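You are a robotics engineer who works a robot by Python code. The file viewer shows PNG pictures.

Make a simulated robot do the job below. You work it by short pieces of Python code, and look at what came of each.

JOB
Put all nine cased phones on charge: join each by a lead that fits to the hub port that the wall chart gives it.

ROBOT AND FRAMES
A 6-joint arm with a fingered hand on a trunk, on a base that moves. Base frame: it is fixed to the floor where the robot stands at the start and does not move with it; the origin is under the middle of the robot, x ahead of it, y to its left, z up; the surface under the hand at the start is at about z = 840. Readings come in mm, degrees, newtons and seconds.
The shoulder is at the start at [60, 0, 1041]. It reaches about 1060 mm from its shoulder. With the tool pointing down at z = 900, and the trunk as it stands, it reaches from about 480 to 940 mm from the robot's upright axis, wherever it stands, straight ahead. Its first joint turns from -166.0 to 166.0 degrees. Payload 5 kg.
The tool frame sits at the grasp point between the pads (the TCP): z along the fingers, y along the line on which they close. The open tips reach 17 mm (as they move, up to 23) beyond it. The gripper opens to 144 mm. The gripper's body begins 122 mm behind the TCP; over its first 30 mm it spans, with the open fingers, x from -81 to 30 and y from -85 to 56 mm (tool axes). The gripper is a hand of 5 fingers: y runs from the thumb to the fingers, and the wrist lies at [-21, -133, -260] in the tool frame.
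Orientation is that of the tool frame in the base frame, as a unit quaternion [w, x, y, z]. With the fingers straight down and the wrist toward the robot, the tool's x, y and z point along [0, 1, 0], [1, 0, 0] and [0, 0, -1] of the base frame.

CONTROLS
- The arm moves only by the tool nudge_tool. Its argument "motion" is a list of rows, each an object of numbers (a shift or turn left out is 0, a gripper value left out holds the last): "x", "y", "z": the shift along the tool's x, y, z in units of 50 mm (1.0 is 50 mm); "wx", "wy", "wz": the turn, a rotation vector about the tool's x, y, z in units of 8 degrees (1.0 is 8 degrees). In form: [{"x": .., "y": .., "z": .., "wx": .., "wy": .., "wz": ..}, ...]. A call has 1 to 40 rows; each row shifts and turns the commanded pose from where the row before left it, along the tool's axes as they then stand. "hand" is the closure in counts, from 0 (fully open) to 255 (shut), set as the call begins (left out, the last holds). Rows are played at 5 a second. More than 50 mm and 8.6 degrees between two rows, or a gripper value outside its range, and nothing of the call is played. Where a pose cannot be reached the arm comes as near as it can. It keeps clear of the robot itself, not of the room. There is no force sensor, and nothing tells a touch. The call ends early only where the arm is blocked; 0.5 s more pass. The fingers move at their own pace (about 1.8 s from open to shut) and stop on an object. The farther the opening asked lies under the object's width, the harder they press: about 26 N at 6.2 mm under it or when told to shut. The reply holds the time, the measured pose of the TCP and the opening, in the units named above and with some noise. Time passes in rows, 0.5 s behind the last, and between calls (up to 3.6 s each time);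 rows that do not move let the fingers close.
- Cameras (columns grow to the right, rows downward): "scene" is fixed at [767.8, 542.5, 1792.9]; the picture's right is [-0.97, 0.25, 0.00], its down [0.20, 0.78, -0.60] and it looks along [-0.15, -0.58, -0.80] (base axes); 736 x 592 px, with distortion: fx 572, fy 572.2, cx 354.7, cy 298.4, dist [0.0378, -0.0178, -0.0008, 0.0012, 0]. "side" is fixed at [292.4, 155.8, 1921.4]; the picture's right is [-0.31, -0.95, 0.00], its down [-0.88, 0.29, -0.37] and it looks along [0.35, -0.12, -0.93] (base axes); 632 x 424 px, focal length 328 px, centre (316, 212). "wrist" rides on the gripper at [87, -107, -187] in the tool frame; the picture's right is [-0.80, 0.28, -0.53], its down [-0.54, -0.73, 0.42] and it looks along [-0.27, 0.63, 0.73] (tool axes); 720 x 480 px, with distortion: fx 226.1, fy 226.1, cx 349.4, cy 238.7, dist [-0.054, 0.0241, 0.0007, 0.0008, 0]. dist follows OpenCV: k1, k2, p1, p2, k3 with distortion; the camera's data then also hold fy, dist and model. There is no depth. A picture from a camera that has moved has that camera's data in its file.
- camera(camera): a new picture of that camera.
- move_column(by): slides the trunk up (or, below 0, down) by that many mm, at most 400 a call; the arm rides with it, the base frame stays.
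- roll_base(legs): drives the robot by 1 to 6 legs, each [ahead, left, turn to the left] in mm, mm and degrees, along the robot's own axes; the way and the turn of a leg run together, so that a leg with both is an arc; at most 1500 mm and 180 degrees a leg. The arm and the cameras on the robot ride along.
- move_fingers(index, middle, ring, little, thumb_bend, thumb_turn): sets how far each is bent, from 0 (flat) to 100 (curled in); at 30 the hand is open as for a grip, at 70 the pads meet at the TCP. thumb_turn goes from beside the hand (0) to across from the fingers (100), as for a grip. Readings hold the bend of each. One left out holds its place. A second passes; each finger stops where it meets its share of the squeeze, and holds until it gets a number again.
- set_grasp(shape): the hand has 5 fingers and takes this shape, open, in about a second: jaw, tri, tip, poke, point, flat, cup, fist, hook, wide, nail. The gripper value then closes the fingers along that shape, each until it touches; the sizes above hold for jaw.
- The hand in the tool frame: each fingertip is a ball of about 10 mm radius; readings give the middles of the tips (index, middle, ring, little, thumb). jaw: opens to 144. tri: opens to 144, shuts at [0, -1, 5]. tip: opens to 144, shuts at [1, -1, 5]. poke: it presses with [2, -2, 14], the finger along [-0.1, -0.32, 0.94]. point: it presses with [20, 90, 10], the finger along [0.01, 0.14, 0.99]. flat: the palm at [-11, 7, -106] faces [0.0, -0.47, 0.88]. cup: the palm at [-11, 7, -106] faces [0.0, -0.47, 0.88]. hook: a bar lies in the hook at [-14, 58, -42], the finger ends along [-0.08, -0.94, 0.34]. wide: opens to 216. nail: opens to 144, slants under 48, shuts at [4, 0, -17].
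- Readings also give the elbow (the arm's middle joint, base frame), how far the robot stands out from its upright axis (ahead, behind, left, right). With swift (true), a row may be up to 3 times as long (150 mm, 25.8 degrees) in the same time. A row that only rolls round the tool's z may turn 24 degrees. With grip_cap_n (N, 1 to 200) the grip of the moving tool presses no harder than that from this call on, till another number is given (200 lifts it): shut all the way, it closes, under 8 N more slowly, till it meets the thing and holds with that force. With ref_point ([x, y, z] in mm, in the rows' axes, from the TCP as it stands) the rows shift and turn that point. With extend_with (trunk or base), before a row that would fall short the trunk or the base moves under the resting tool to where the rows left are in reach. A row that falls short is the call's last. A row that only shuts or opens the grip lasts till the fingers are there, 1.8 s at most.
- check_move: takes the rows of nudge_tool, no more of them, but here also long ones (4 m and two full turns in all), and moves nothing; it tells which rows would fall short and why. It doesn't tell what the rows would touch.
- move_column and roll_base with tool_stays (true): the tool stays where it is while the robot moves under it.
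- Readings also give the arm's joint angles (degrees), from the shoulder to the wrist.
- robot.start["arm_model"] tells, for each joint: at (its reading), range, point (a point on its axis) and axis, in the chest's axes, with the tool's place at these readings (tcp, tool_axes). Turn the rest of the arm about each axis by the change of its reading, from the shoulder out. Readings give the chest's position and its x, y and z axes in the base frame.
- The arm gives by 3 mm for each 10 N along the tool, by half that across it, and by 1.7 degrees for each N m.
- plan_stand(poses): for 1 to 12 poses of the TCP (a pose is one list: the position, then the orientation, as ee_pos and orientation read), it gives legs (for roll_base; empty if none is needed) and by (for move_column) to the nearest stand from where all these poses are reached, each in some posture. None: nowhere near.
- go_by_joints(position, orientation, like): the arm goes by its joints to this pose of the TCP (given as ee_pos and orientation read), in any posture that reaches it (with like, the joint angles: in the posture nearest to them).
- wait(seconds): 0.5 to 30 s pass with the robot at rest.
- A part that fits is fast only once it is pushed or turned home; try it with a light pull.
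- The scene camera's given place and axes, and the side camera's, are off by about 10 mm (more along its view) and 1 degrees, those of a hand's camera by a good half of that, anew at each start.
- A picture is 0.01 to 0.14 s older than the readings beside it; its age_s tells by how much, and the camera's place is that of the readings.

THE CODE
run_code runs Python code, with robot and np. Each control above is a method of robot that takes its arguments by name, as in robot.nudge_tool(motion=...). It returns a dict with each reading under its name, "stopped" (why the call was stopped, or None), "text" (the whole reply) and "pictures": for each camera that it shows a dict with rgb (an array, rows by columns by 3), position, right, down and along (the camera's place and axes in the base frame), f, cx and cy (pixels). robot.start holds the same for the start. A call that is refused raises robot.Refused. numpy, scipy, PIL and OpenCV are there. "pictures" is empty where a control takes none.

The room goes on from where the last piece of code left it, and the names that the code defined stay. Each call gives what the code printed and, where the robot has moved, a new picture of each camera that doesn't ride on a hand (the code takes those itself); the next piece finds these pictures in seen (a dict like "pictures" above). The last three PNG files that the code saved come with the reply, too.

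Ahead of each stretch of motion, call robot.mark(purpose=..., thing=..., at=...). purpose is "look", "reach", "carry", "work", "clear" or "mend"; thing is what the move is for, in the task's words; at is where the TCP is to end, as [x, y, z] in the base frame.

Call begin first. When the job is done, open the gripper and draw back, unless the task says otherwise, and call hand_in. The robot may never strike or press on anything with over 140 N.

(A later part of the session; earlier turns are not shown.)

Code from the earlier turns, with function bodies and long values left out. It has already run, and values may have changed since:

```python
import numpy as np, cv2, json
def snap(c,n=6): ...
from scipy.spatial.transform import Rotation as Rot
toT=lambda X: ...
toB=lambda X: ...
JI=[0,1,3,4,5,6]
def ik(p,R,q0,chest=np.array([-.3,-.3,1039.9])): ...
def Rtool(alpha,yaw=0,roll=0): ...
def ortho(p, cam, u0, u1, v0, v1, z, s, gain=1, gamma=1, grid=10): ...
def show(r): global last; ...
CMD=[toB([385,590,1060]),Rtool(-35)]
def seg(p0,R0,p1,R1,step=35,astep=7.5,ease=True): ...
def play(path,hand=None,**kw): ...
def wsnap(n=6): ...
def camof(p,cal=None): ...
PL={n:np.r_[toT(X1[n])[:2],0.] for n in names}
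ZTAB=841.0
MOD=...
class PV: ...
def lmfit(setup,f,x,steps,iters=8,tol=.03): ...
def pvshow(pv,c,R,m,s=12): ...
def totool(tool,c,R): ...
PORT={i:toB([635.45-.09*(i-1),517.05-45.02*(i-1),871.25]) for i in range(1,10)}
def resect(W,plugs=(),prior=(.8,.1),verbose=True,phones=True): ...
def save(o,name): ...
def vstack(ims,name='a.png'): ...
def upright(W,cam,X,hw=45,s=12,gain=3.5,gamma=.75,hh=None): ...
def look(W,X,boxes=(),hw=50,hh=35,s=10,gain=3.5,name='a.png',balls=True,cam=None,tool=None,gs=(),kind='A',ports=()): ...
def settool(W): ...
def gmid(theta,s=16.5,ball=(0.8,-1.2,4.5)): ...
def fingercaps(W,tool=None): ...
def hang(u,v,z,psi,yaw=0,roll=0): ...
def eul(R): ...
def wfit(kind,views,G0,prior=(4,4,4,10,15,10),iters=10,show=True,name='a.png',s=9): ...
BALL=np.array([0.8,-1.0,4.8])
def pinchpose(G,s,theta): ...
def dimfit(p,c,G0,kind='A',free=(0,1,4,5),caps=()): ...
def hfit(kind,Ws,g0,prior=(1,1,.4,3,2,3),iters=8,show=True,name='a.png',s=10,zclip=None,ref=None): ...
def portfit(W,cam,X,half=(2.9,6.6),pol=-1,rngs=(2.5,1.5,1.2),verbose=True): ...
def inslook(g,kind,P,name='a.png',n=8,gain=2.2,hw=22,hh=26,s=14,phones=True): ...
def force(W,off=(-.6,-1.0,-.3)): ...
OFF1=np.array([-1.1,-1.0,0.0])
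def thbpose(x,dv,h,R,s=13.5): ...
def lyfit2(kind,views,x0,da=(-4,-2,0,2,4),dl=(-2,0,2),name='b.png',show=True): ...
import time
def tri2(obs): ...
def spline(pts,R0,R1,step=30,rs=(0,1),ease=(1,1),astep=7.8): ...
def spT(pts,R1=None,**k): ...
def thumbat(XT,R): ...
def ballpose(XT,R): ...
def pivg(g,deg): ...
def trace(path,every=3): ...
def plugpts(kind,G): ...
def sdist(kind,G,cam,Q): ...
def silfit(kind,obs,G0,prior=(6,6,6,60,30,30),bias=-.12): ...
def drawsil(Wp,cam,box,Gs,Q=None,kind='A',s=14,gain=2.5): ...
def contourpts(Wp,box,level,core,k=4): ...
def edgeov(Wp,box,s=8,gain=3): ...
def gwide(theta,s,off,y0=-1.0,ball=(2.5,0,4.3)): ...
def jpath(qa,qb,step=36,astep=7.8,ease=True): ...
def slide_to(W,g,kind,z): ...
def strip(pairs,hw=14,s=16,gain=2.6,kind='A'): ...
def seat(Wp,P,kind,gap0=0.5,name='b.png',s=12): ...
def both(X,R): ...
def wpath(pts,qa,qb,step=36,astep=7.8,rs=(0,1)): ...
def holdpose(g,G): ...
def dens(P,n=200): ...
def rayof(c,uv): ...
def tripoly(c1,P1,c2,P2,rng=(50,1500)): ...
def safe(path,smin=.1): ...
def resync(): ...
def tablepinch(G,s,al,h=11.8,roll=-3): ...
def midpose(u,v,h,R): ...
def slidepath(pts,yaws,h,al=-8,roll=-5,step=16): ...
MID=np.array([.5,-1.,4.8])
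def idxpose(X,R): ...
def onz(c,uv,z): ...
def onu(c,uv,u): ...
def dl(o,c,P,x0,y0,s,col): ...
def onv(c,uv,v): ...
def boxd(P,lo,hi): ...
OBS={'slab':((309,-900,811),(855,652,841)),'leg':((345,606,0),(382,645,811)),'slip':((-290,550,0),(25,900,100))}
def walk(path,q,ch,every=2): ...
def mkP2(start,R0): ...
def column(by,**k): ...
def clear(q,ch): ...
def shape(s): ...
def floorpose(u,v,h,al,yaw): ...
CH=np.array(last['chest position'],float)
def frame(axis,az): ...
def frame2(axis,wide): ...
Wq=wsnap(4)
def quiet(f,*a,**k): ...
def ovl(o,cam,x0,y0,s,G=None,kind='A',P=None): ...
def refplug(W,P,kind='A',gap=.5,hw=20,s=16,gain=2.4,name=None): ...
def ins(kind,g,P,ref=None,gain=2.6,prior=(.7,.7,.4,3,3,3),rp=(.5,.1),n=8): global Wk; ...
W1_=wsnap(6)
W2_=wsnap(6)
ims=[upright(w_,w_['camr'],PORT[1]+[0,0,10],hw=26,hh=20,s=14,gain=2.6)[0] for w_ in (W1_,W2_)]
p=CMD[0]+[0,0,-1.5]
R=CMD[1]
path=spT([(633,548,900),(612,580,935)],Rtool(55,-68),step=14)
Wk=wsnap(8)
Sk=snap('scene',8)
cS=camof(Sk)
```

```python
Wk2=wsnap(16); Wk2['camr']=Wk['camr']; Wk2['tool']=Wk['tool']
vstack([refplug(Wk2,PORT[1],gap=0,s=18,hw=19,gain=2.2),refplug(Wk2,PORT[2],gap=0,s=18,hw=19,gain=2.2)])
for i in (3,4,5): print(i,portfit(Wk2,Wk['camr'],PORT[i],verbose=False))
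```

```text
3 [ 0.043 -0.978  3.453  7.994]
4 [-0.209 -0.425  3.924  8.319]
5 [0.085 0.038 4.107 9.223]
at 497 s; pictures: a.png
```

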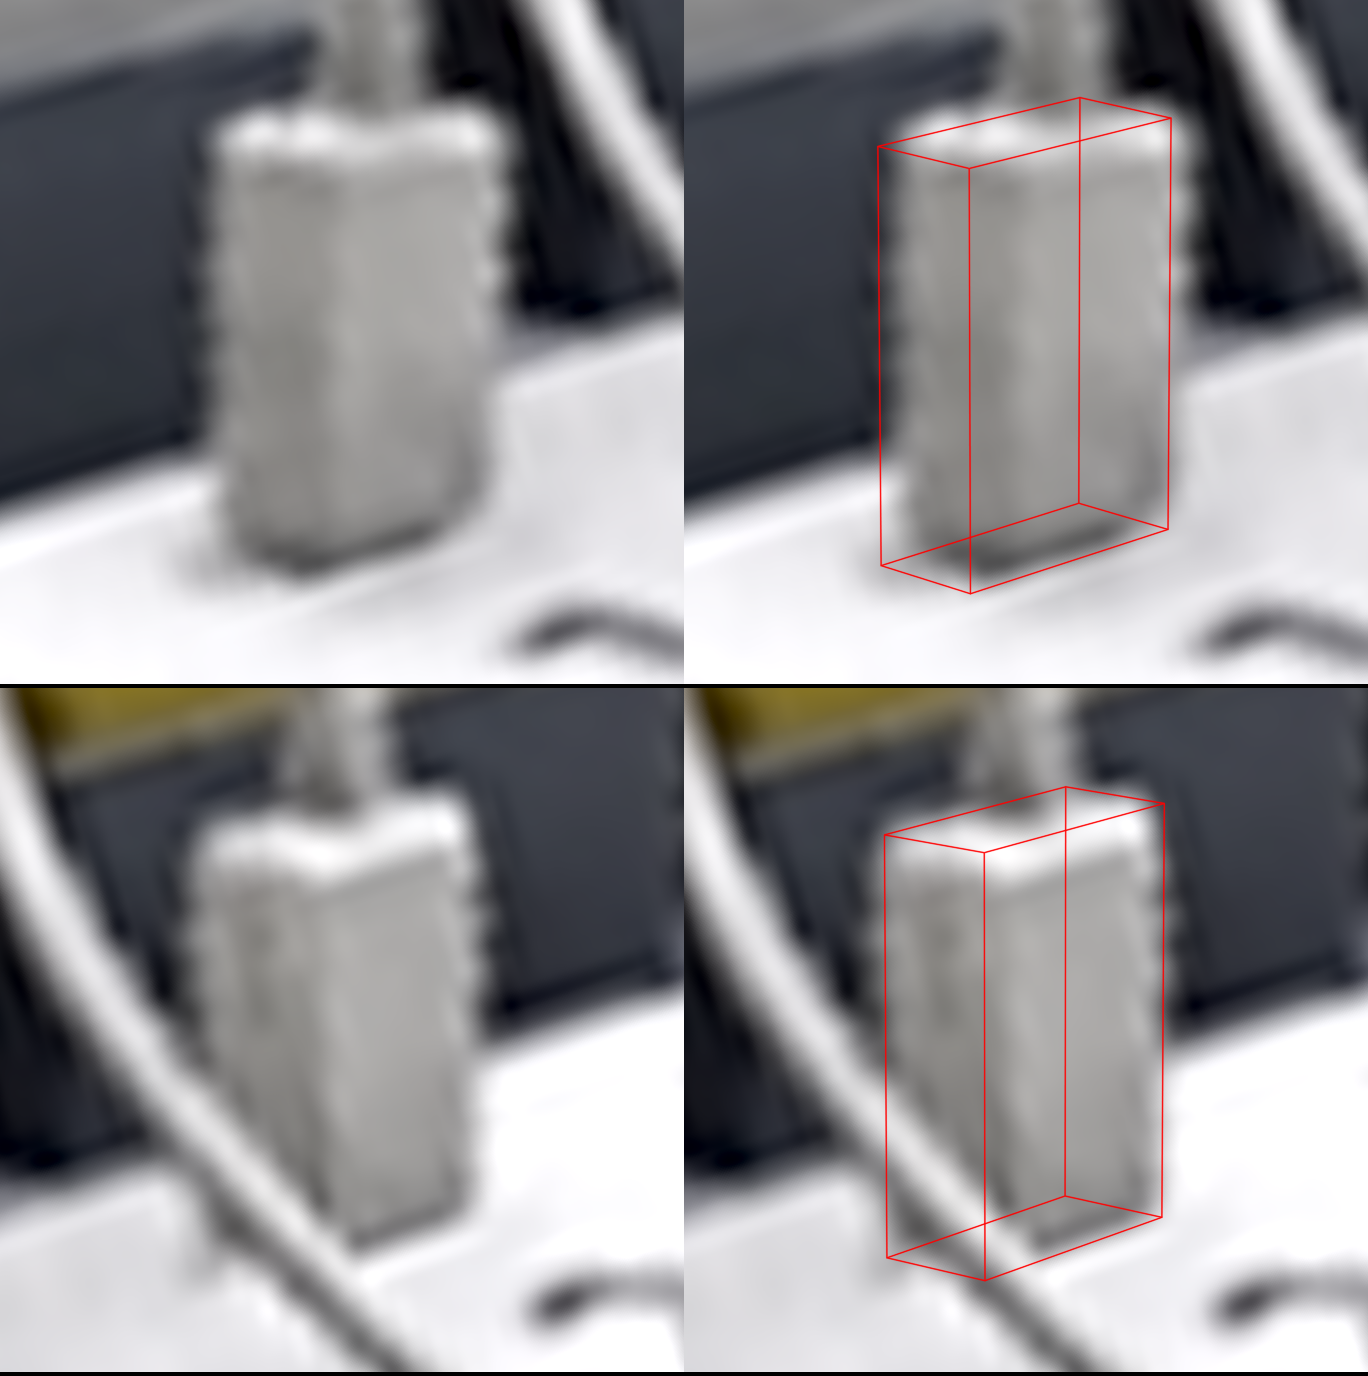

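```python
print(MID,ZTAB,PL)
for k in ['loop']: OBS.pop(k,None)
OBS['cords']=((520,430,841),(680,540,960))
Rp=Rtool(-8,0,-5); pT,_=midpose(402,97.6,55,Rp)
qa,e,s=ik(CMD[0],CMD[1],np.array(last['joint angles'],float),CH)
qb,e,s=ik(pT,Rp,np.array([50,20,0,120,-110,-60,80.]),CH); print(qb[JI].round(),s)
for X,R in [((290,110,838),Rtool(-17,0)),((290,110,838),Rtool(5,0)),(toT(PORT[8])+[0,0,22],Rtool(45)),(toT(PORT[8])+[0,0,22],Rtool(55)),(toT(PORT[4])+[0,0,22],Rtool(45)),(toT(PORT[4])+[0,0,22],Rtool(55)),(toT(PORT[1])+[0,0,22],Rtool(45))]: print(np.round(X),both(X,R))
path=wpath([CMD[0]]+[toB(v) for v in [(560,590,1010),(490,470,1070),(430,240,1000)]]+[pT],qa,qb,step=46,astep=8.4,rs=(0,.92))
print(len(path),max(np.degrees(Rot.from_matrix(a[1].T@b[1]).magnitude()) for a,b in zip(path,path[1:])))
```

```text
[ 0.5 -1.   4.8] 841.0 {'A1': array([374.95 , 620.027,  12.54 ]), 'C1': array([414.488, 597.445,  13.948]), 'A2': array([380.494, 457.035,  22.787]), 'C2': array([358.047, 504.665,   5.089]), 'A3': array([353.025, 462.039,  16.736]), 'C3': array([347.252, 436.758,   9.554]), 'A4': array([378.626, 415.624,  -6.014]), 'C4': array([375.006, 383.703,  -4.812]), 'A5': array([353.049, 351.717,  -1.48 ]), 'C5': array([351.582, 319.725,  -1.415]), 'A6': array([348.987, 289.58 ,   1.053]), 'C6': array([349.243, 257.466,   0.68 ]), 'A7': array([349.095, 227.194,   1.696]), 'C7': array([349.687, 195.313,   0.542]), 'A8': array([360.523, 161.597,   1.508]), 'C8': array([360.822, 129.584,   0.636]), 'A9': array([371.67 ,  97.479,  -0.966]), 'C9': array([370.585,  65.556,  -1.321])}
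[  60.   34.  103. -130.  -80.   73.] 0.38827999030107585
[290 110 838] [  65   38  114 -133  -76   67] s0.42 | [  65   38  114    4   76 -156] s0.43
[290 110 838] [  73   28  129 -124  -62   33] s0.41 | [  73   28  129   23   62 -181] s0.42
[635. 202. 893.] [ 52  40 108 -76 -57  -3] s0.31 | [  52   40  108   73   57 -213] s0.31
[635. 202. 893.] [ 53  41 112 -61 -63 -21] s0.34 | [  53   41  112   85   63 -235] s0.34
[635. 382. 893.] [ 31  37 113 -57 -45 -13] s0.25 | [  31   37  113   99   45 -216] s0.25
[635. 382. 893.] [ 31  39 118 -39 -54 -32] s0.30 | [  31   39  118  113   54 -240] s0.30
[635. 517. 893.] [ 15  39 108 -44 -35 -19] s0.21 | [  15   39  108  118   35 -217] s0.21
   [612. 580. 935.] [ -15.   55.   76.  122.  -72. -104.] zmin 907 umax 704
   [599. 587. 955.] [-18.  51.  86. 110. -72. -95.] zmin 932 umax 678
   [582. 593. 979.] [-20.  45.  98.  96. -72. -85.] zmin 947 umax 646
   [ 564.  592. 1005.] [-19.  38. 111.  80. -73. -74.] zmin 953 umax 614
   [ 543.  575. 1030.] [-16.  29. 125.  62. -73. -61.] zmin 970 umax 578
   [ 521.  542. 1052.] [ -9.  20. 137.  42. -74. -48.] zmin 992 umax 546
   [ 500.  496. 1067.] [  3.  12. 147.  22. -75. -34.] zmin 1012 umax 523
   [ 481.  443. 1070.] [ 17.   6. 152.   1. -75. -19.] zmin 1025 umax 509
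   [ 464.  388. 1063.] [ 33.   3. 154. -20. -76.  -4.] zmin 1014 umax 504
   [ 450.  334. 1046.] [ 48.   4. 152. -41. -77.  11.] zmin 997 umax 505
   [ 439.  283. 1023.] [ 58.   8. 145. -62. -77.  25.] zmin 978 umax 509
   [429. 237. 998.] [ 63.  14. 133. -82. -78.  39.] zmin 961 umax 511
   [422. 197. 973.] [  63.   19.  122. -101.  -79.   52.] zmin 951 umax 508
   [415. 163. 949.] [  59.   24.  112. -118.  -79.   64.] zmin 939 umax 499
   [410. 134. 927.] [  55.   29.  106. -130.  -80.   73.] zmin 918 umax 511
   [406. 110. 909.] [  58.   32.  104. -130.  -80.   73.] zmin 899 umax 508
31 8.37231218331977
at 497 s; pictures: none, as the robot has not moved
```

```python
path=quiet(wpath,[CMD[0]]+[toB(v) for v in [(595,590,1010),(585,470,1080),(525,260,1030)]]+[pT],qa,qb,step=46,astep=8.4,rs=(0,.92))
walk(path,last['joint angles'],CH,0); safe(path)
robot.mark(purpose='reach',thing='lead 9, its hub plug (to slide it to the table edge)',at=list(pT+[0,0,-41]))
r=play(path,hand=246)
Wk=wsnap(8); resect(Wk,plugs=('A9','C9','C8','A8'))
look(Wk,toB([390,98,860]),boxes=('A9','C9','C8'),hw=70,hh=45,s=8,gain=2.6,tool=Wk['tool'],cam=Wk['camr']);
```

```text
min {'slab': 45, 'leg': 134, 'slip': 912, 'C2': 145, 'hub': 64, 'ph': 99, 'wall': 201, 'ph2': 113, 'cords': 29, 'base': 608, 'floor': 908}
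   rows 31 jstep 11 smin 0.32 [ -18.   15.   80. -130.  -79. -100.] [ 61.  54. 140. 116. -72.  72.] cam z 966
t 503.3 T [403.941  96.866 900.9  ] alpha -8.2 y [ 0.002  0.996 -0.088] w 4.6 stop None q [59.6, 33.7, 0.0, 103.4, -130.2, -79.6, 72.7] chest [49.2, 202.4, 1168.8]
   n 31 cmd [404.263 100.004 900.579] meas-cmd [-0.322 -3.138  0.321] rot [-0.064  0.195 -0.109] tips [0.6, 12.6, 5.0] [0.2, -14.4, 4.1]
resect n 15 9 cost 74/297 d [-0.495  1.274  0.027 -0.086  0.11   0.028] tool [402.982  95.435 901.646] -cmd [-1.281 -4.57   1.068] rot [-0.093  0.07   0.002]
at 503 s; pictures: scene, side, a.png
```

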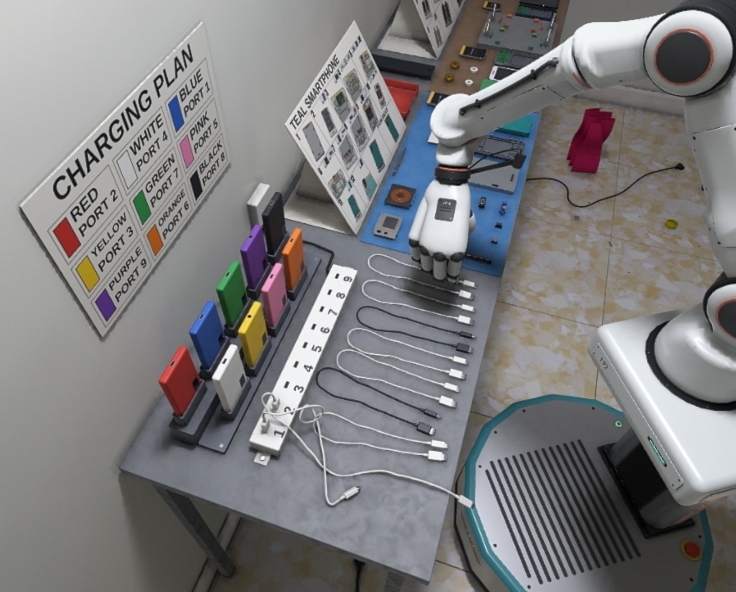

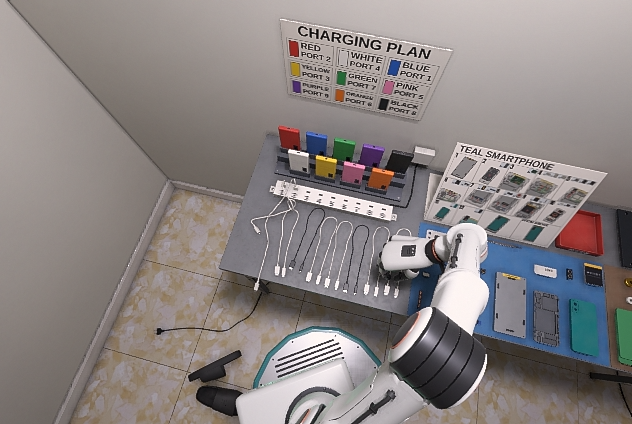

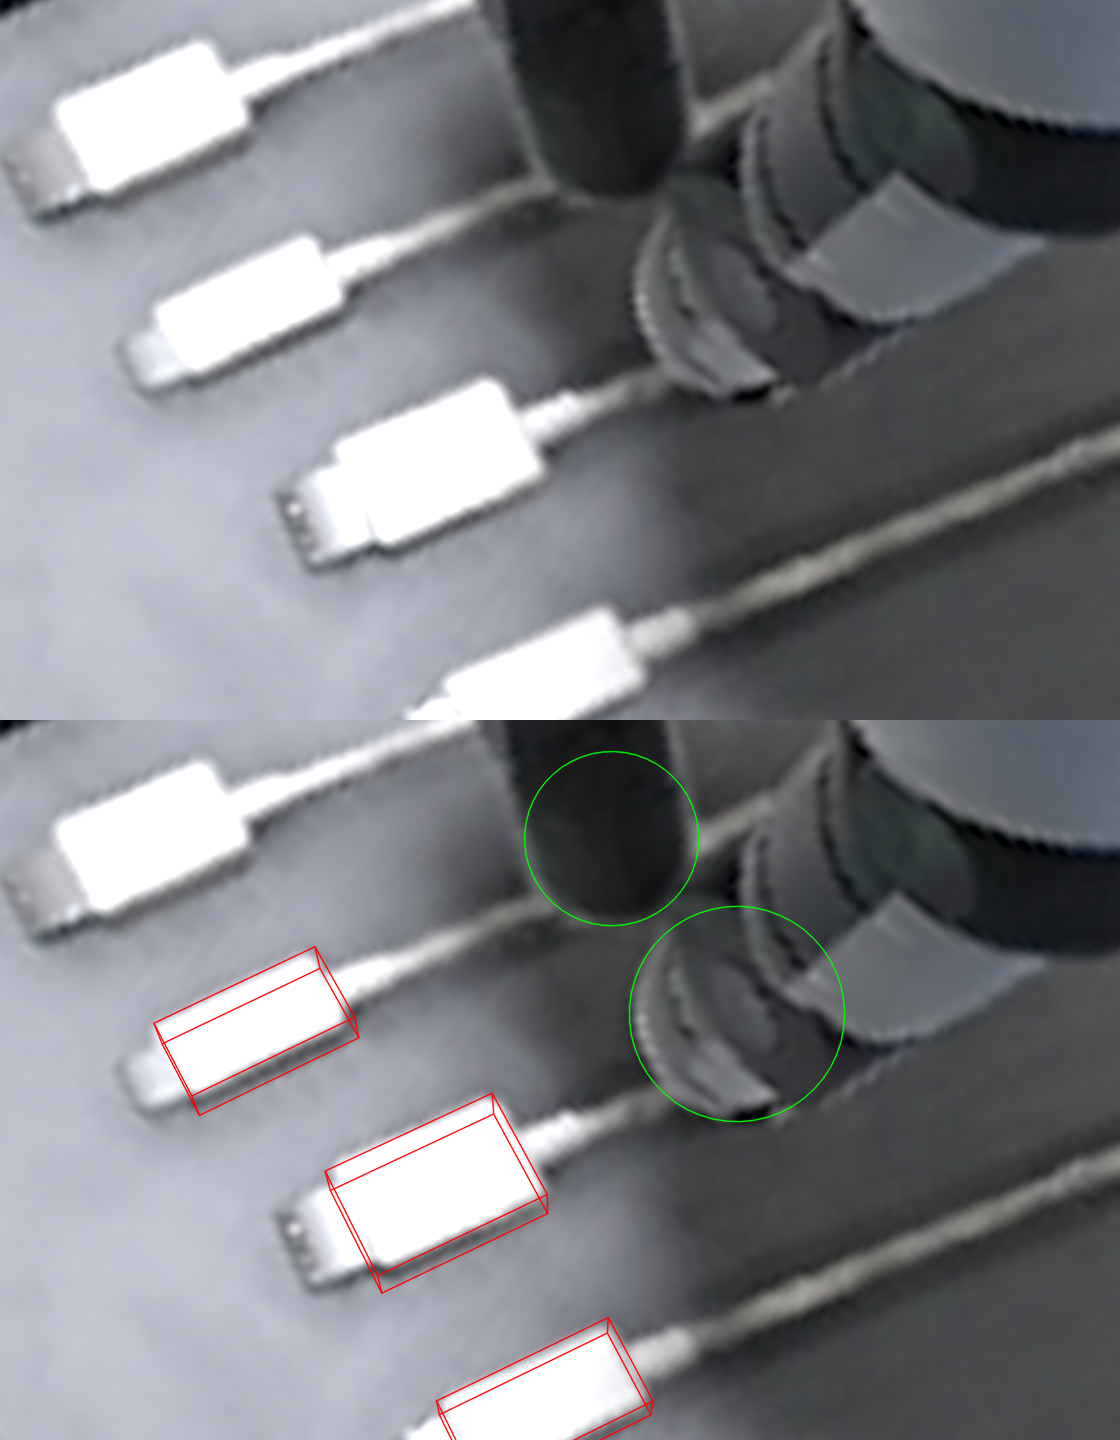

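```python
def track(plugs=(),n=5,prior=(.8,.1)):
    global Wk,OFF1
    Wk=wsnap(n); resect(Wk,plugs=plugs,prior=prior); OFF1=toT(Wk['tool'][0]-CMD[0]); return Wk
OFF1=toT(Wk['tool'][0]-CMD[0])
p,R=midpose(399,97,24,Rp); r=play(safe(seg(CMD[0],CMD[1],p,R,14)),hand=247)
track(('A9','C9','C8','A8'))
p,R=midpose(397,97,13.8,Rp)
robot.mark(purpose='work',thing='lead 9, slide its hub plug to the table edge',at=list(midpose(316,105,13.8,Rp)[0]))
path=seg(CMD[0],CMD[1],p,R,6)+slidepath([(397,97),(360,98),(335,100.5),(316,105)],[0,0,-3,-6],13.8,step=11)
r=play(safe(path),hand=247)
track(('C8','A8','C7','A7')); Sk=snap('scene',6)
look(Wk,toB([312,95,845]),hw=70,hh=45,s=8,gain=2.2,tool=Wk['tool'],cam=Wk['camr']);
```

```text
rows 4 jstep 1 smin 0.39 [  59.   34.  104. -131.  -78.   69.] [  59.   37.  104. -130.  -75.   72.] cam z 1074
t 505.1 T [400.747 102.542 870.2  ] alpha -8.4 y [ 0.002  0.996 -0.087] w 4.6 stop None q [59.2, 36.8, 0.0, 104.1, -130.7, -75.4, 69.5] chest [49.3, 202.4, 1168.8]
   n 4 cmd [401.445 102.974 868.511] meas-cmd [-0.697 -0.433  1.689] rot [ 0.013  0.337 -0.121] tips [0.6, 12.6, 5.0] [0.2, -14.4, 4.1]
resect n 15 10 cost 76/316 d [-1.345  0.669 -1.299 -0.104  0.009 -0.039] tool [400.176 100.781 869.695] -cmd [-1.269 -2.193  1.184] rot [-0.014  0.134 -0.039]
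   rows 12 jstep 2 smin 0.39 [  59.   30.  104. -132.  -75.   62.] [  65.   38.  120. -131.  -66.   69.] cam z 1064
t 507.9 T [317.716 109.584 858.7  ] alpha -8.3 y [ 0.108  0.991 -0.084] w 4.6 stop None q [64.7, 29.1, 0.0, 120.5, -130.7, -65.7, 61.3] chest [48.9, 202.6, 1168.8]
   n 12 cmd [318.572 108.468 858.195] meas-cmd [-0.857  1.116  0.505] rot [ 0.136 -0.227 -0.18 ] tips [0.6, 12.6, 5.0] [0.2, -14.4, 4.1]
resect n 17 9 cost 49/185 d [ 0.272 -0.937 -1.672 -0.188  0.015  0.252] tool [316.922 108.401 860.018] -cmd [-1.65  -0.066  1.823] rot [-0.002 -0.041 -0.238]
at 509 s; pictures: scene, side, a.png
```

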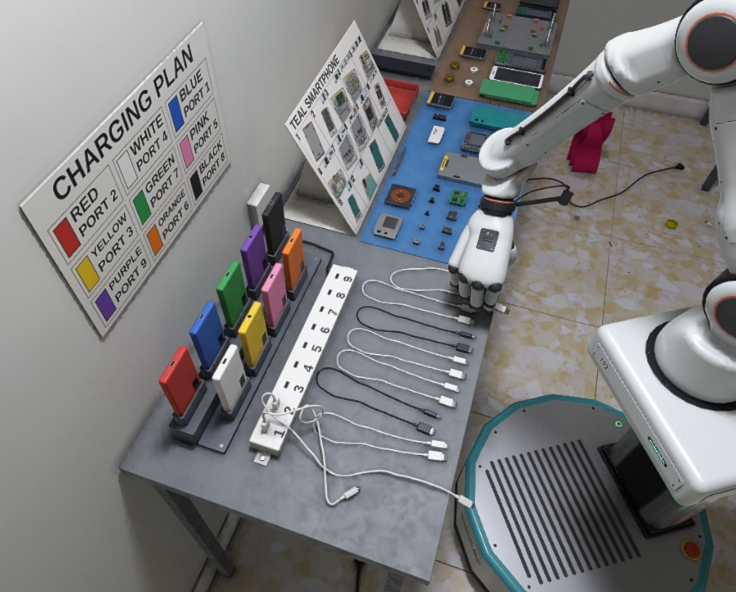

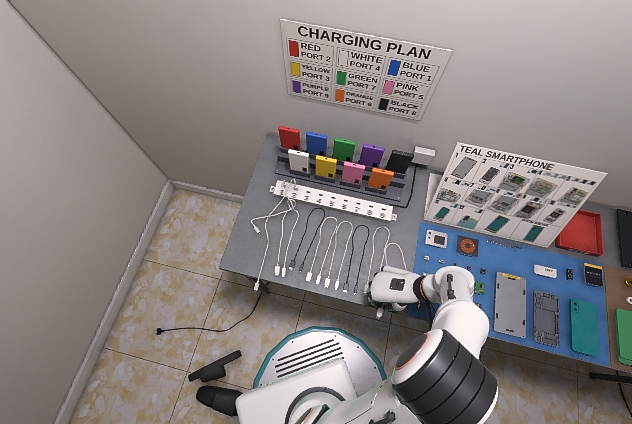

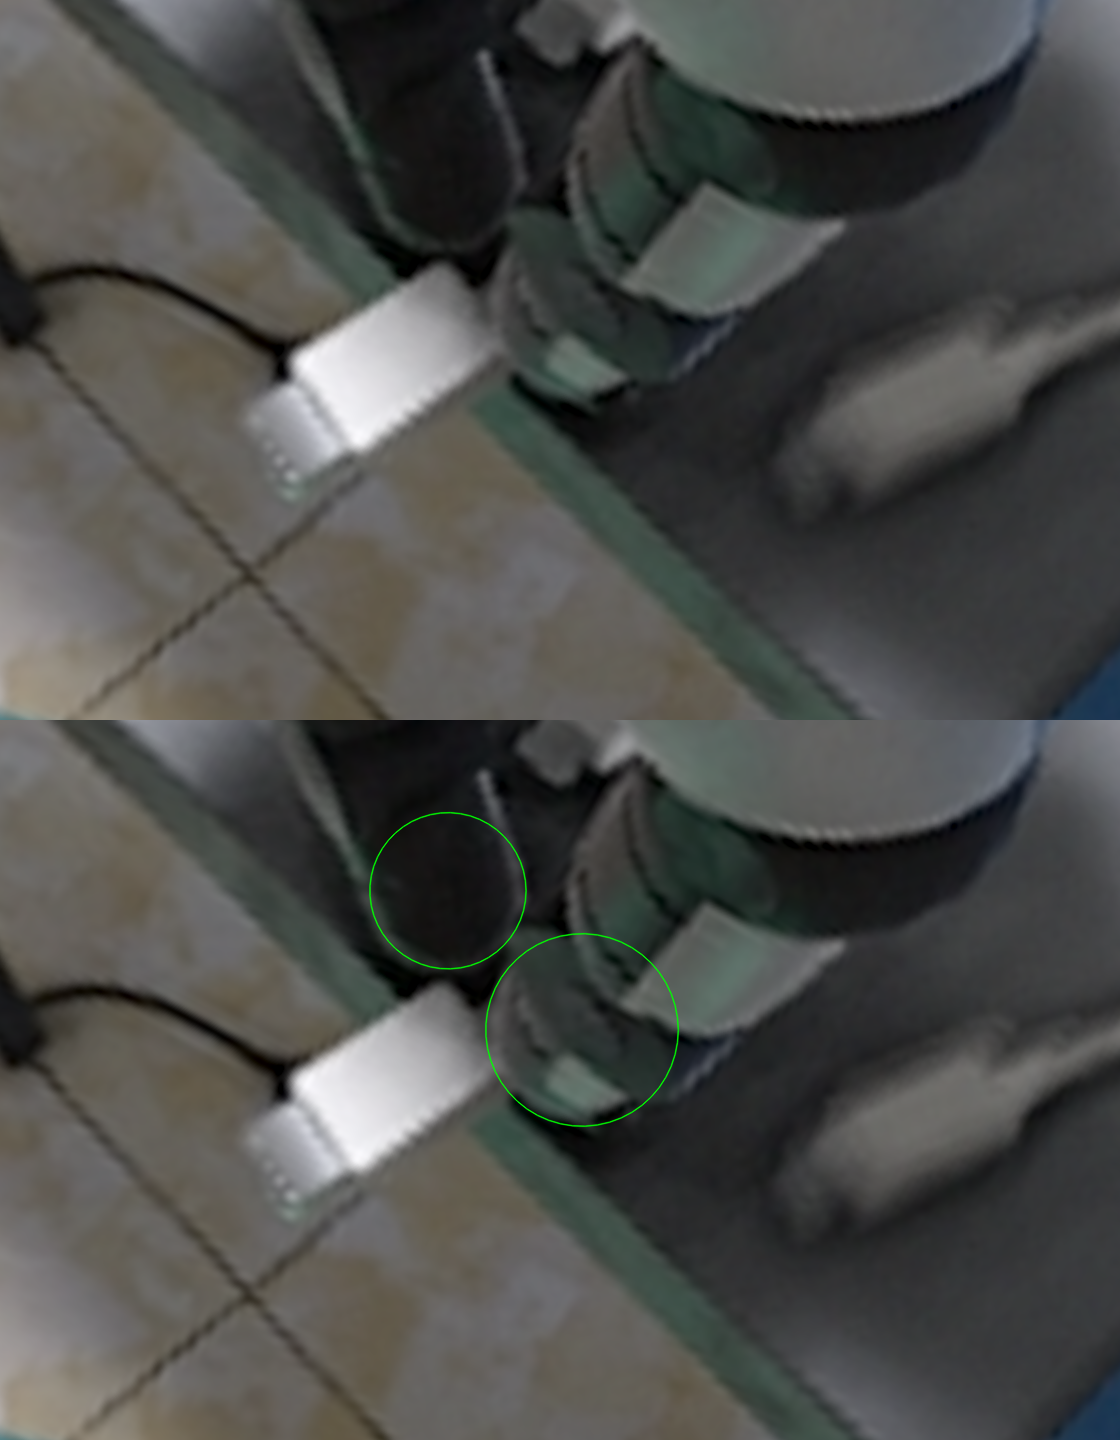

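```python
R=CMD[1]
path=[midpose(311,106.5,13.5,R),midpose(307,107,12.8,R),midpose(303,107.5,11.3,R)]
r=play(safe(path),hand=247)
p1,_=midpose(302,107.5,30,Rtool(-14,-4))
r=play(seg(CMD[0],CMD[1],p1,Rtool(-14,-4),8),hand=212)
track(('C8','A8','C7','A7'),n=8); Sk=snap('scene',8); Dk=snap('side',8); cS=camof(Sk); cD=camof(Dk)
GA=wfit('A',[(Wk,Wk['camr']),(Sk,cS)],hang(285,108,836,22,-4,0),prior=(6,6,6,15,20,15),iters=14)
look(Wk,toB([300,100,845]),hw=60,hh=40,s=8,gain=2.2,tool=Wk['tool'],cam=Wk['camr'],gs=[totool(Wk['tool'],*GA)],name='b.png');
```

```text
rows 3 jstep 1 smin 0.42 [  65.   29.  121. -131.  -66.   60.] [  65.   29.  122. -131.  -65.   61.] cam z 1061
t 510.4 T [306.332 108.772 858.8  ] alpha -8.3 y [ 0.107  0.991 -0.082] w 6.1 stop None q [65.7, 28.4, 0.0, 122.3, -131.0, -65.1, 59.9] chest [48.9, 202.7, 1168.8]
   n 3 cmd [305.954 108.842 855.055] meas-cmd [ 0.378 -0.069  3.745] rot [ 0.254 -0.207 -0.15 ] tips [2.1, 11.8, 5.3] [0.2, -14.4, 4.1]
t 511.6 T [304.075 108.027 874.4  ] alpha -14.0 y [ 0.067  0.998 -0.001] w 23.8 stop None q [66.0, 32.0, 0.0, 115.6, -129.9, -77.9, 68.1] chest [49.1, 202.3, 1168.8]
   n 4 cmd [305.362 108.449 873.713] meas-cmd [-1.287 -0.422  0.687] rot [-0.057  0.025  0.135] tips [0.6, 22.7, 5.6] [0.3, -23.3, 4.2]
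resect n 15 8 cost 35/164 d [ 0.616 -1.482  0.188 -0.117  0.026  0.126] tool [303.347 108.354 876.383] -cmd [-2.015 -0.095  2.669] rot [-0.162  0.1   -0.015]
wfit A c [284.318 107.526 839.379] psi,yaw,roll [19.175 -5.967  0.72 ] cost 3.12 sd [0.04  0.038 0.062 0.345 0.361 0.212]
at 512 s; pictures: scene, side, a.png, b.png
```

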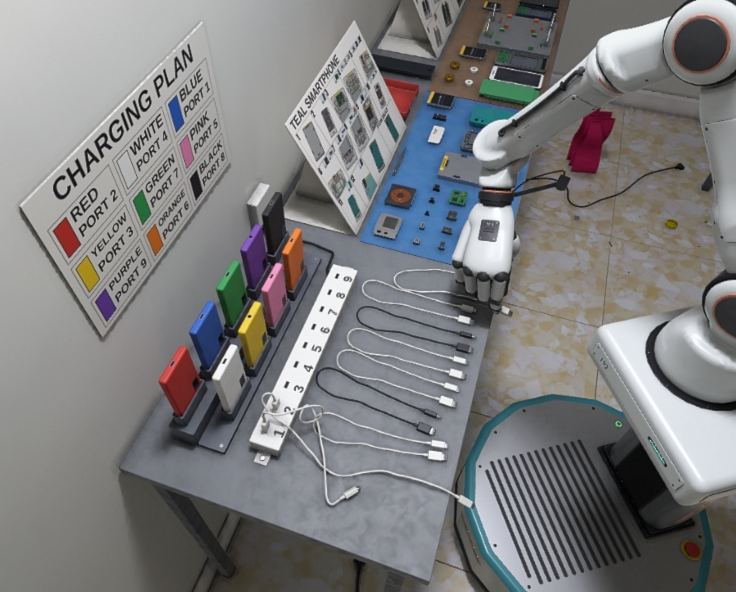

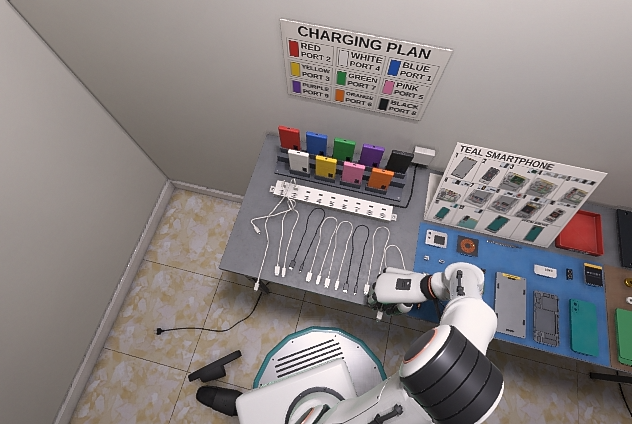

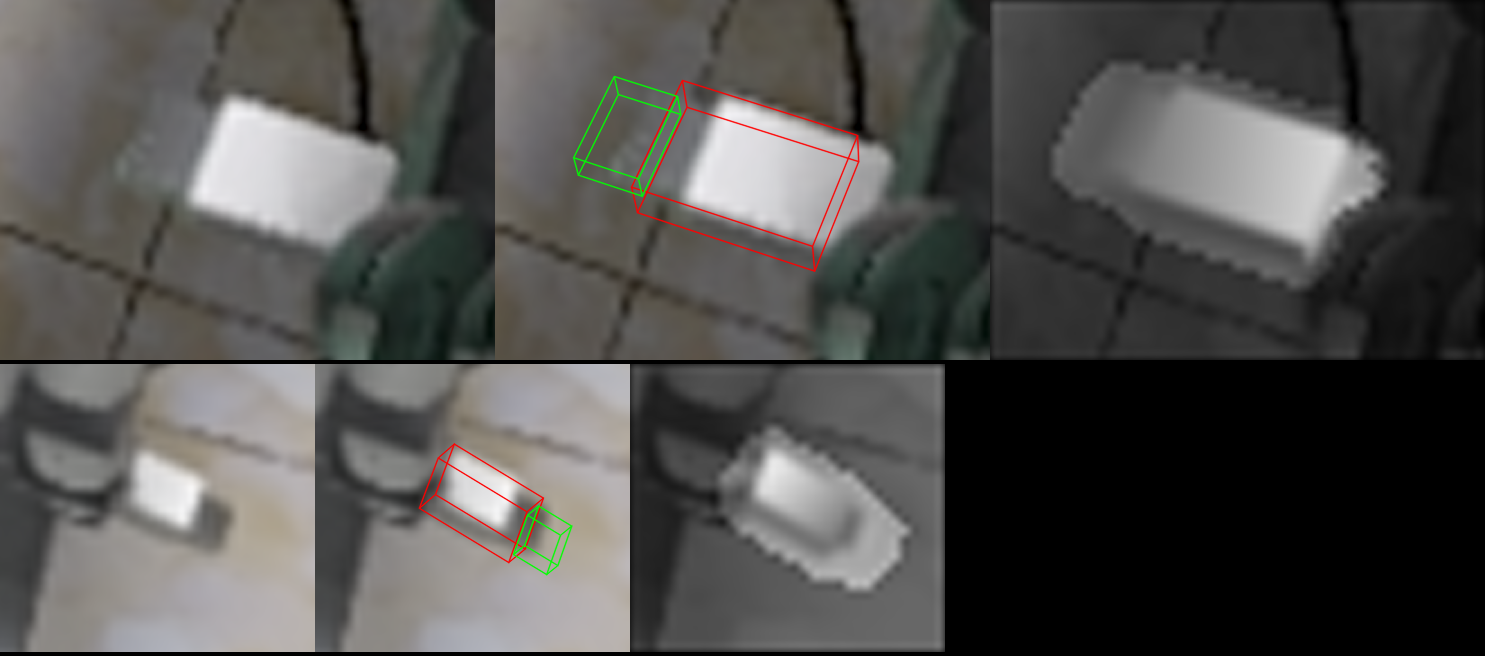

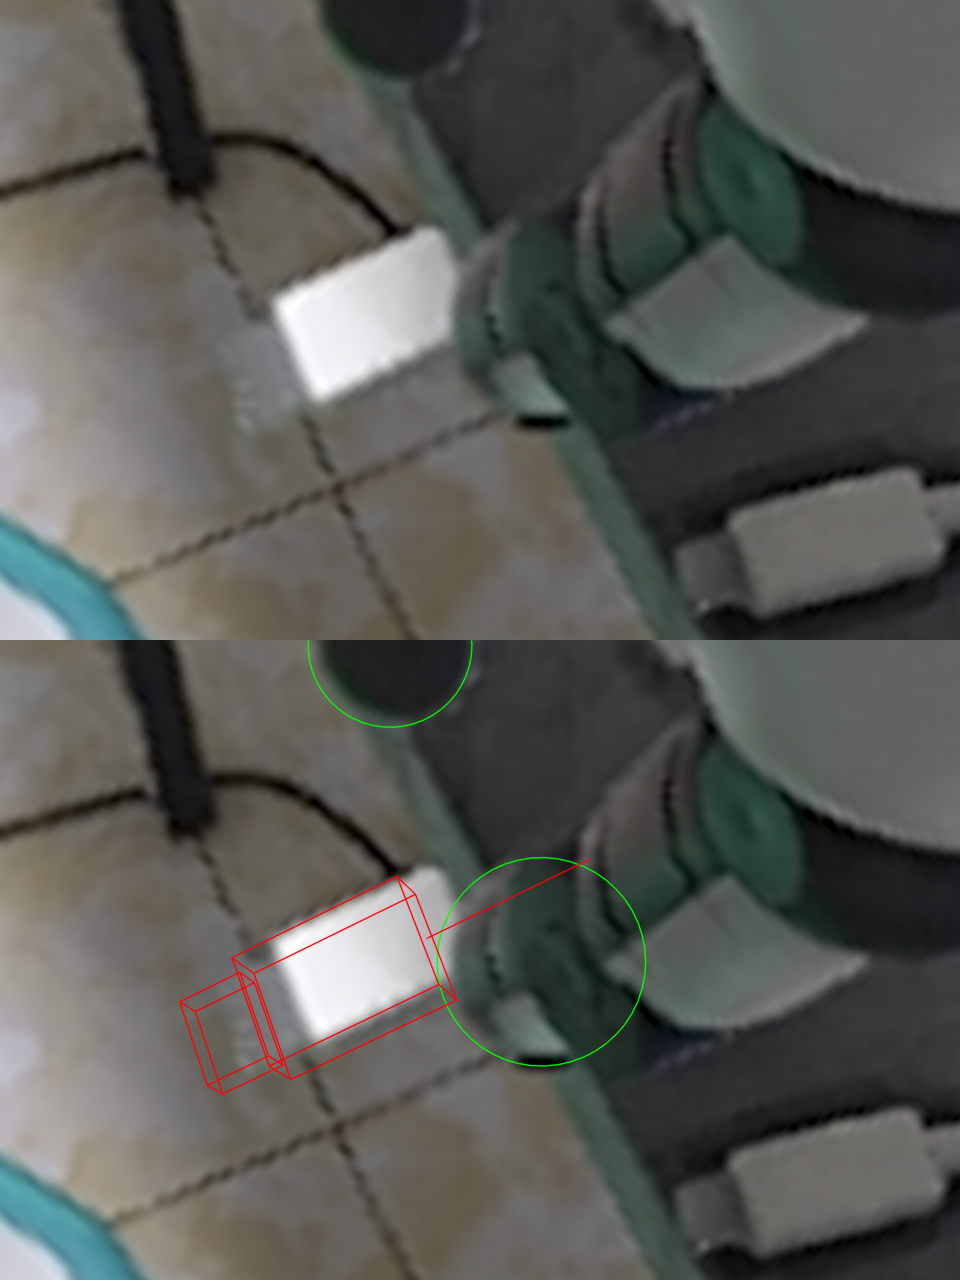

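```python
def wfit2(kind,views,starts,prior=(6,6,6,15,20,15),iters=12,s=9,name='a.png'):
    m=MOD[kind]; out=[]
    for c0,R0 in starts:
        G=lambda x:(c0+R0@x[:3],R0@Rot.from_rotvec(np.radians(x[3:])).as_matrix())
        pv=[PV(p,c,c0,R0,m,caps=fingercaps(p) if (p['cam']=='wrist' and p['read']['gripper_width']<60) else ()) for p,c in views]
        def su(x):
            for v in pv: v.setup(*G(x),m)
        x,sd,cost=lmfit(su,lambda x:np.concatenate([v.res(*G(x),m) for v in pv]+[x/np.array(prior)*1.5]),np.zeros(6),[.2,.2,.2,1,1,1],iters)
        g=G(x); su(x); out.append((cost,g,pv)); print('  fit c',toT(g[0]).round(1),'psi,yaw,roll',eul(g[1]).round(1),'cost %.2f'%cost)
    cost,g,pv=min(out,key=lambda o:o[0]); vstack([pvshow(v,*g,m,s) for v in pv],name); return g
t0=time.time()
GA=wfit2('A',[(Wk,Wk['camr']),(Sk,cS)],[hang(290,107.5,840,18,-5,0),hang(291,107.5,839,25,-5,0)]); print(time.time()-t0)
```

```text
fit c [289.8 107.1 840.9] psi,yaw,roll [13.6 -3.6  0.1] cost 1.67
  fit c [289.8 107.1 840.8] psi,yaw,roll [12.8 -3.5 -0.2] cost 1.68
20.781243085861206
at 512 s; pictures: a.png
```

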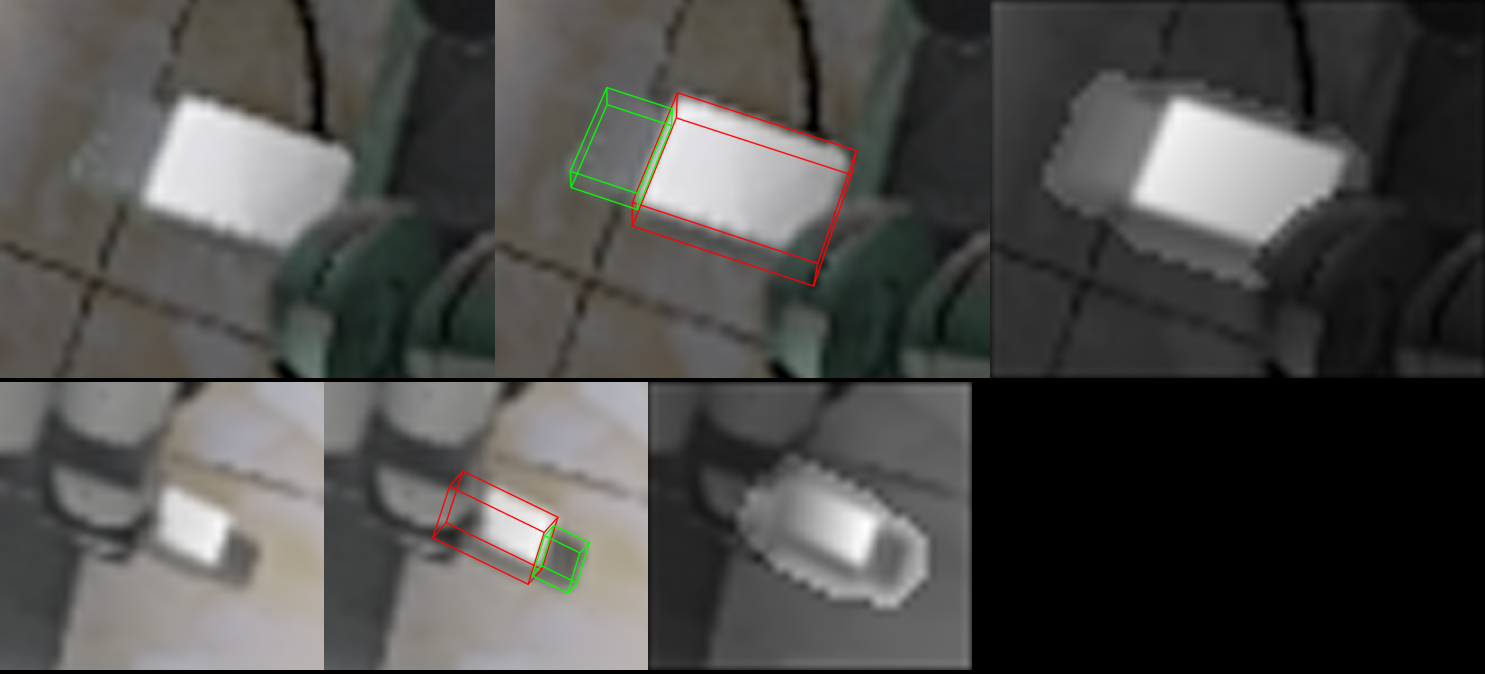

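```python
def pinch(G,kind,s,th,hand,cap=16,back=12,look2=True):
    global Wq,Wk
    p,R=pinchpose(G,s,th)
    robot.mark(purpose='reach',thing=THING,at=list(p))
    path=spline([CMD[0],p-R[:,2]*back,p],CMD[1],R,step=9,rs=(0,.7))
    play(safe(path),hand=hand)
    Wq=wsnap(4); resect(Wq,plugs=REF); print('   ball mid in plug',(G[1].T@(Wq['tool'][0]+Wq['tool'][1]@BALL-G[0])).round(1))
    err=(G[0]+G[1][:,0]*(s-12))-(Wq['tool'][0]+Wq['tool'][1]@BALL)
    if 1.0<np.linalg.norm(err)<5: p=p+err*.9; print('   corrected',toT(err))
    play([(p,R)]*2,hand=255,grip_cap_n=cap) if np.linalg.norm(err)<=2 else (play([(p,R)],hand=hand),play([(p,R)]*2,hand=255,grip_cap_n=cap))
    Wk=wsnap(8); resect(Wk,plugs=REF)
    g=hfit(kind,[Wk],gmid(th,s,BALL),prior=(1.5,.6,1.5,4,6,5),s=12,iters=10)
    print('   theta %.1f'%np.degrees(np.arctan2(-g[1][0,0],-g[1][2,0])))
    vstack([look(Wq,G[0],hw=30,hh=30,s=10,gain=2.4,gs=[totool(Wq['tool'],*G)],tool=Wq['tool'],cam=Wq['camr'],name=None,kind=kind),look(Wk,G[0],hw=30,hh=30,s=10,gain=2.4,gs=[g],tool=Wk['tool'],cam=Wk['camr'],name=None,kind=kind)],'b.png')
    return g
THING='lead 9, its hub plug'; REF=('C8','A8','C7','A7')
gA=pinch(GA,'A',15.5,55,212)
```

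```text
rows 5 jstep 3 smin 0.41 [  65.   34.  110. -132.  -82.   69.] [  66.   40.  114. -130.  -78.   75.] cam z 1049
t 513.0 T [296.874 108.849 845.2  ] alpha -21.6 y [0.06  0.998 0.003] w 23.8 stop None q [64.6, 40.1, 0.0, 110.0, -131.9, -80.8, 74.5] chest [49.1, 202.4, 1168.8]
   n 5 cmd [297.739 107.782 843.218] meas-cmd [-0.865  1.067  1.982] rot [0.121 0.267 0.159] tips [0.6, 22.7, 5.6] [0.3, -23.3, 4.2]
resect n 20 4 cost 7/100 d [-0.452 -0.146  0.064 -0.078  0.019 -0.09 ] tool [296.804 107.596 844.481] -cmd [-0.935 -0.186  1.263] rot [0.171 0.215 0.129]
   ball mid in plug [ 4.2 -0.  -1.6]
   corrected [-1.066  0.084  1.4  ]
t 513.9 T [295.669 107.951 845.1  ] alpha -21.6 y [0.06  0.998 0.003] w 10.4 stop None q [64.7, 39.8, 0.0, 110.2, -131.9, -80.9, 74.5] chest [49.0, 202.4, 1168.8]
   n 2 cmd [296.78  107.858 844.478] meas-cmd [-1.111  0.093  0.622] rot [0.121 0.267 0.159] tips [1.3, 13.9, 5.4] [-0.2, -18.1, 3.7]
resect n 20 5 cost 8/101 d [ 0.258 -0.034 -0.055 -0.025  0.041  0.076] tool [295.547 107.173 845.758] -cmd [-1.233 -0.685  1.28 ] rot [0.161 0.134 0.137]
hfit d [ 0.221 -0.444 -0.885 -1.662  1.69   1.247] cost 1.02 tip [20.445 -1.889 18.876] balls [ 2.8 15.3  1.2] [  4.3 -16.8   0.9]
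   theta 56.7
at 514 s; pictures: scene, side, a.png, b.png
```

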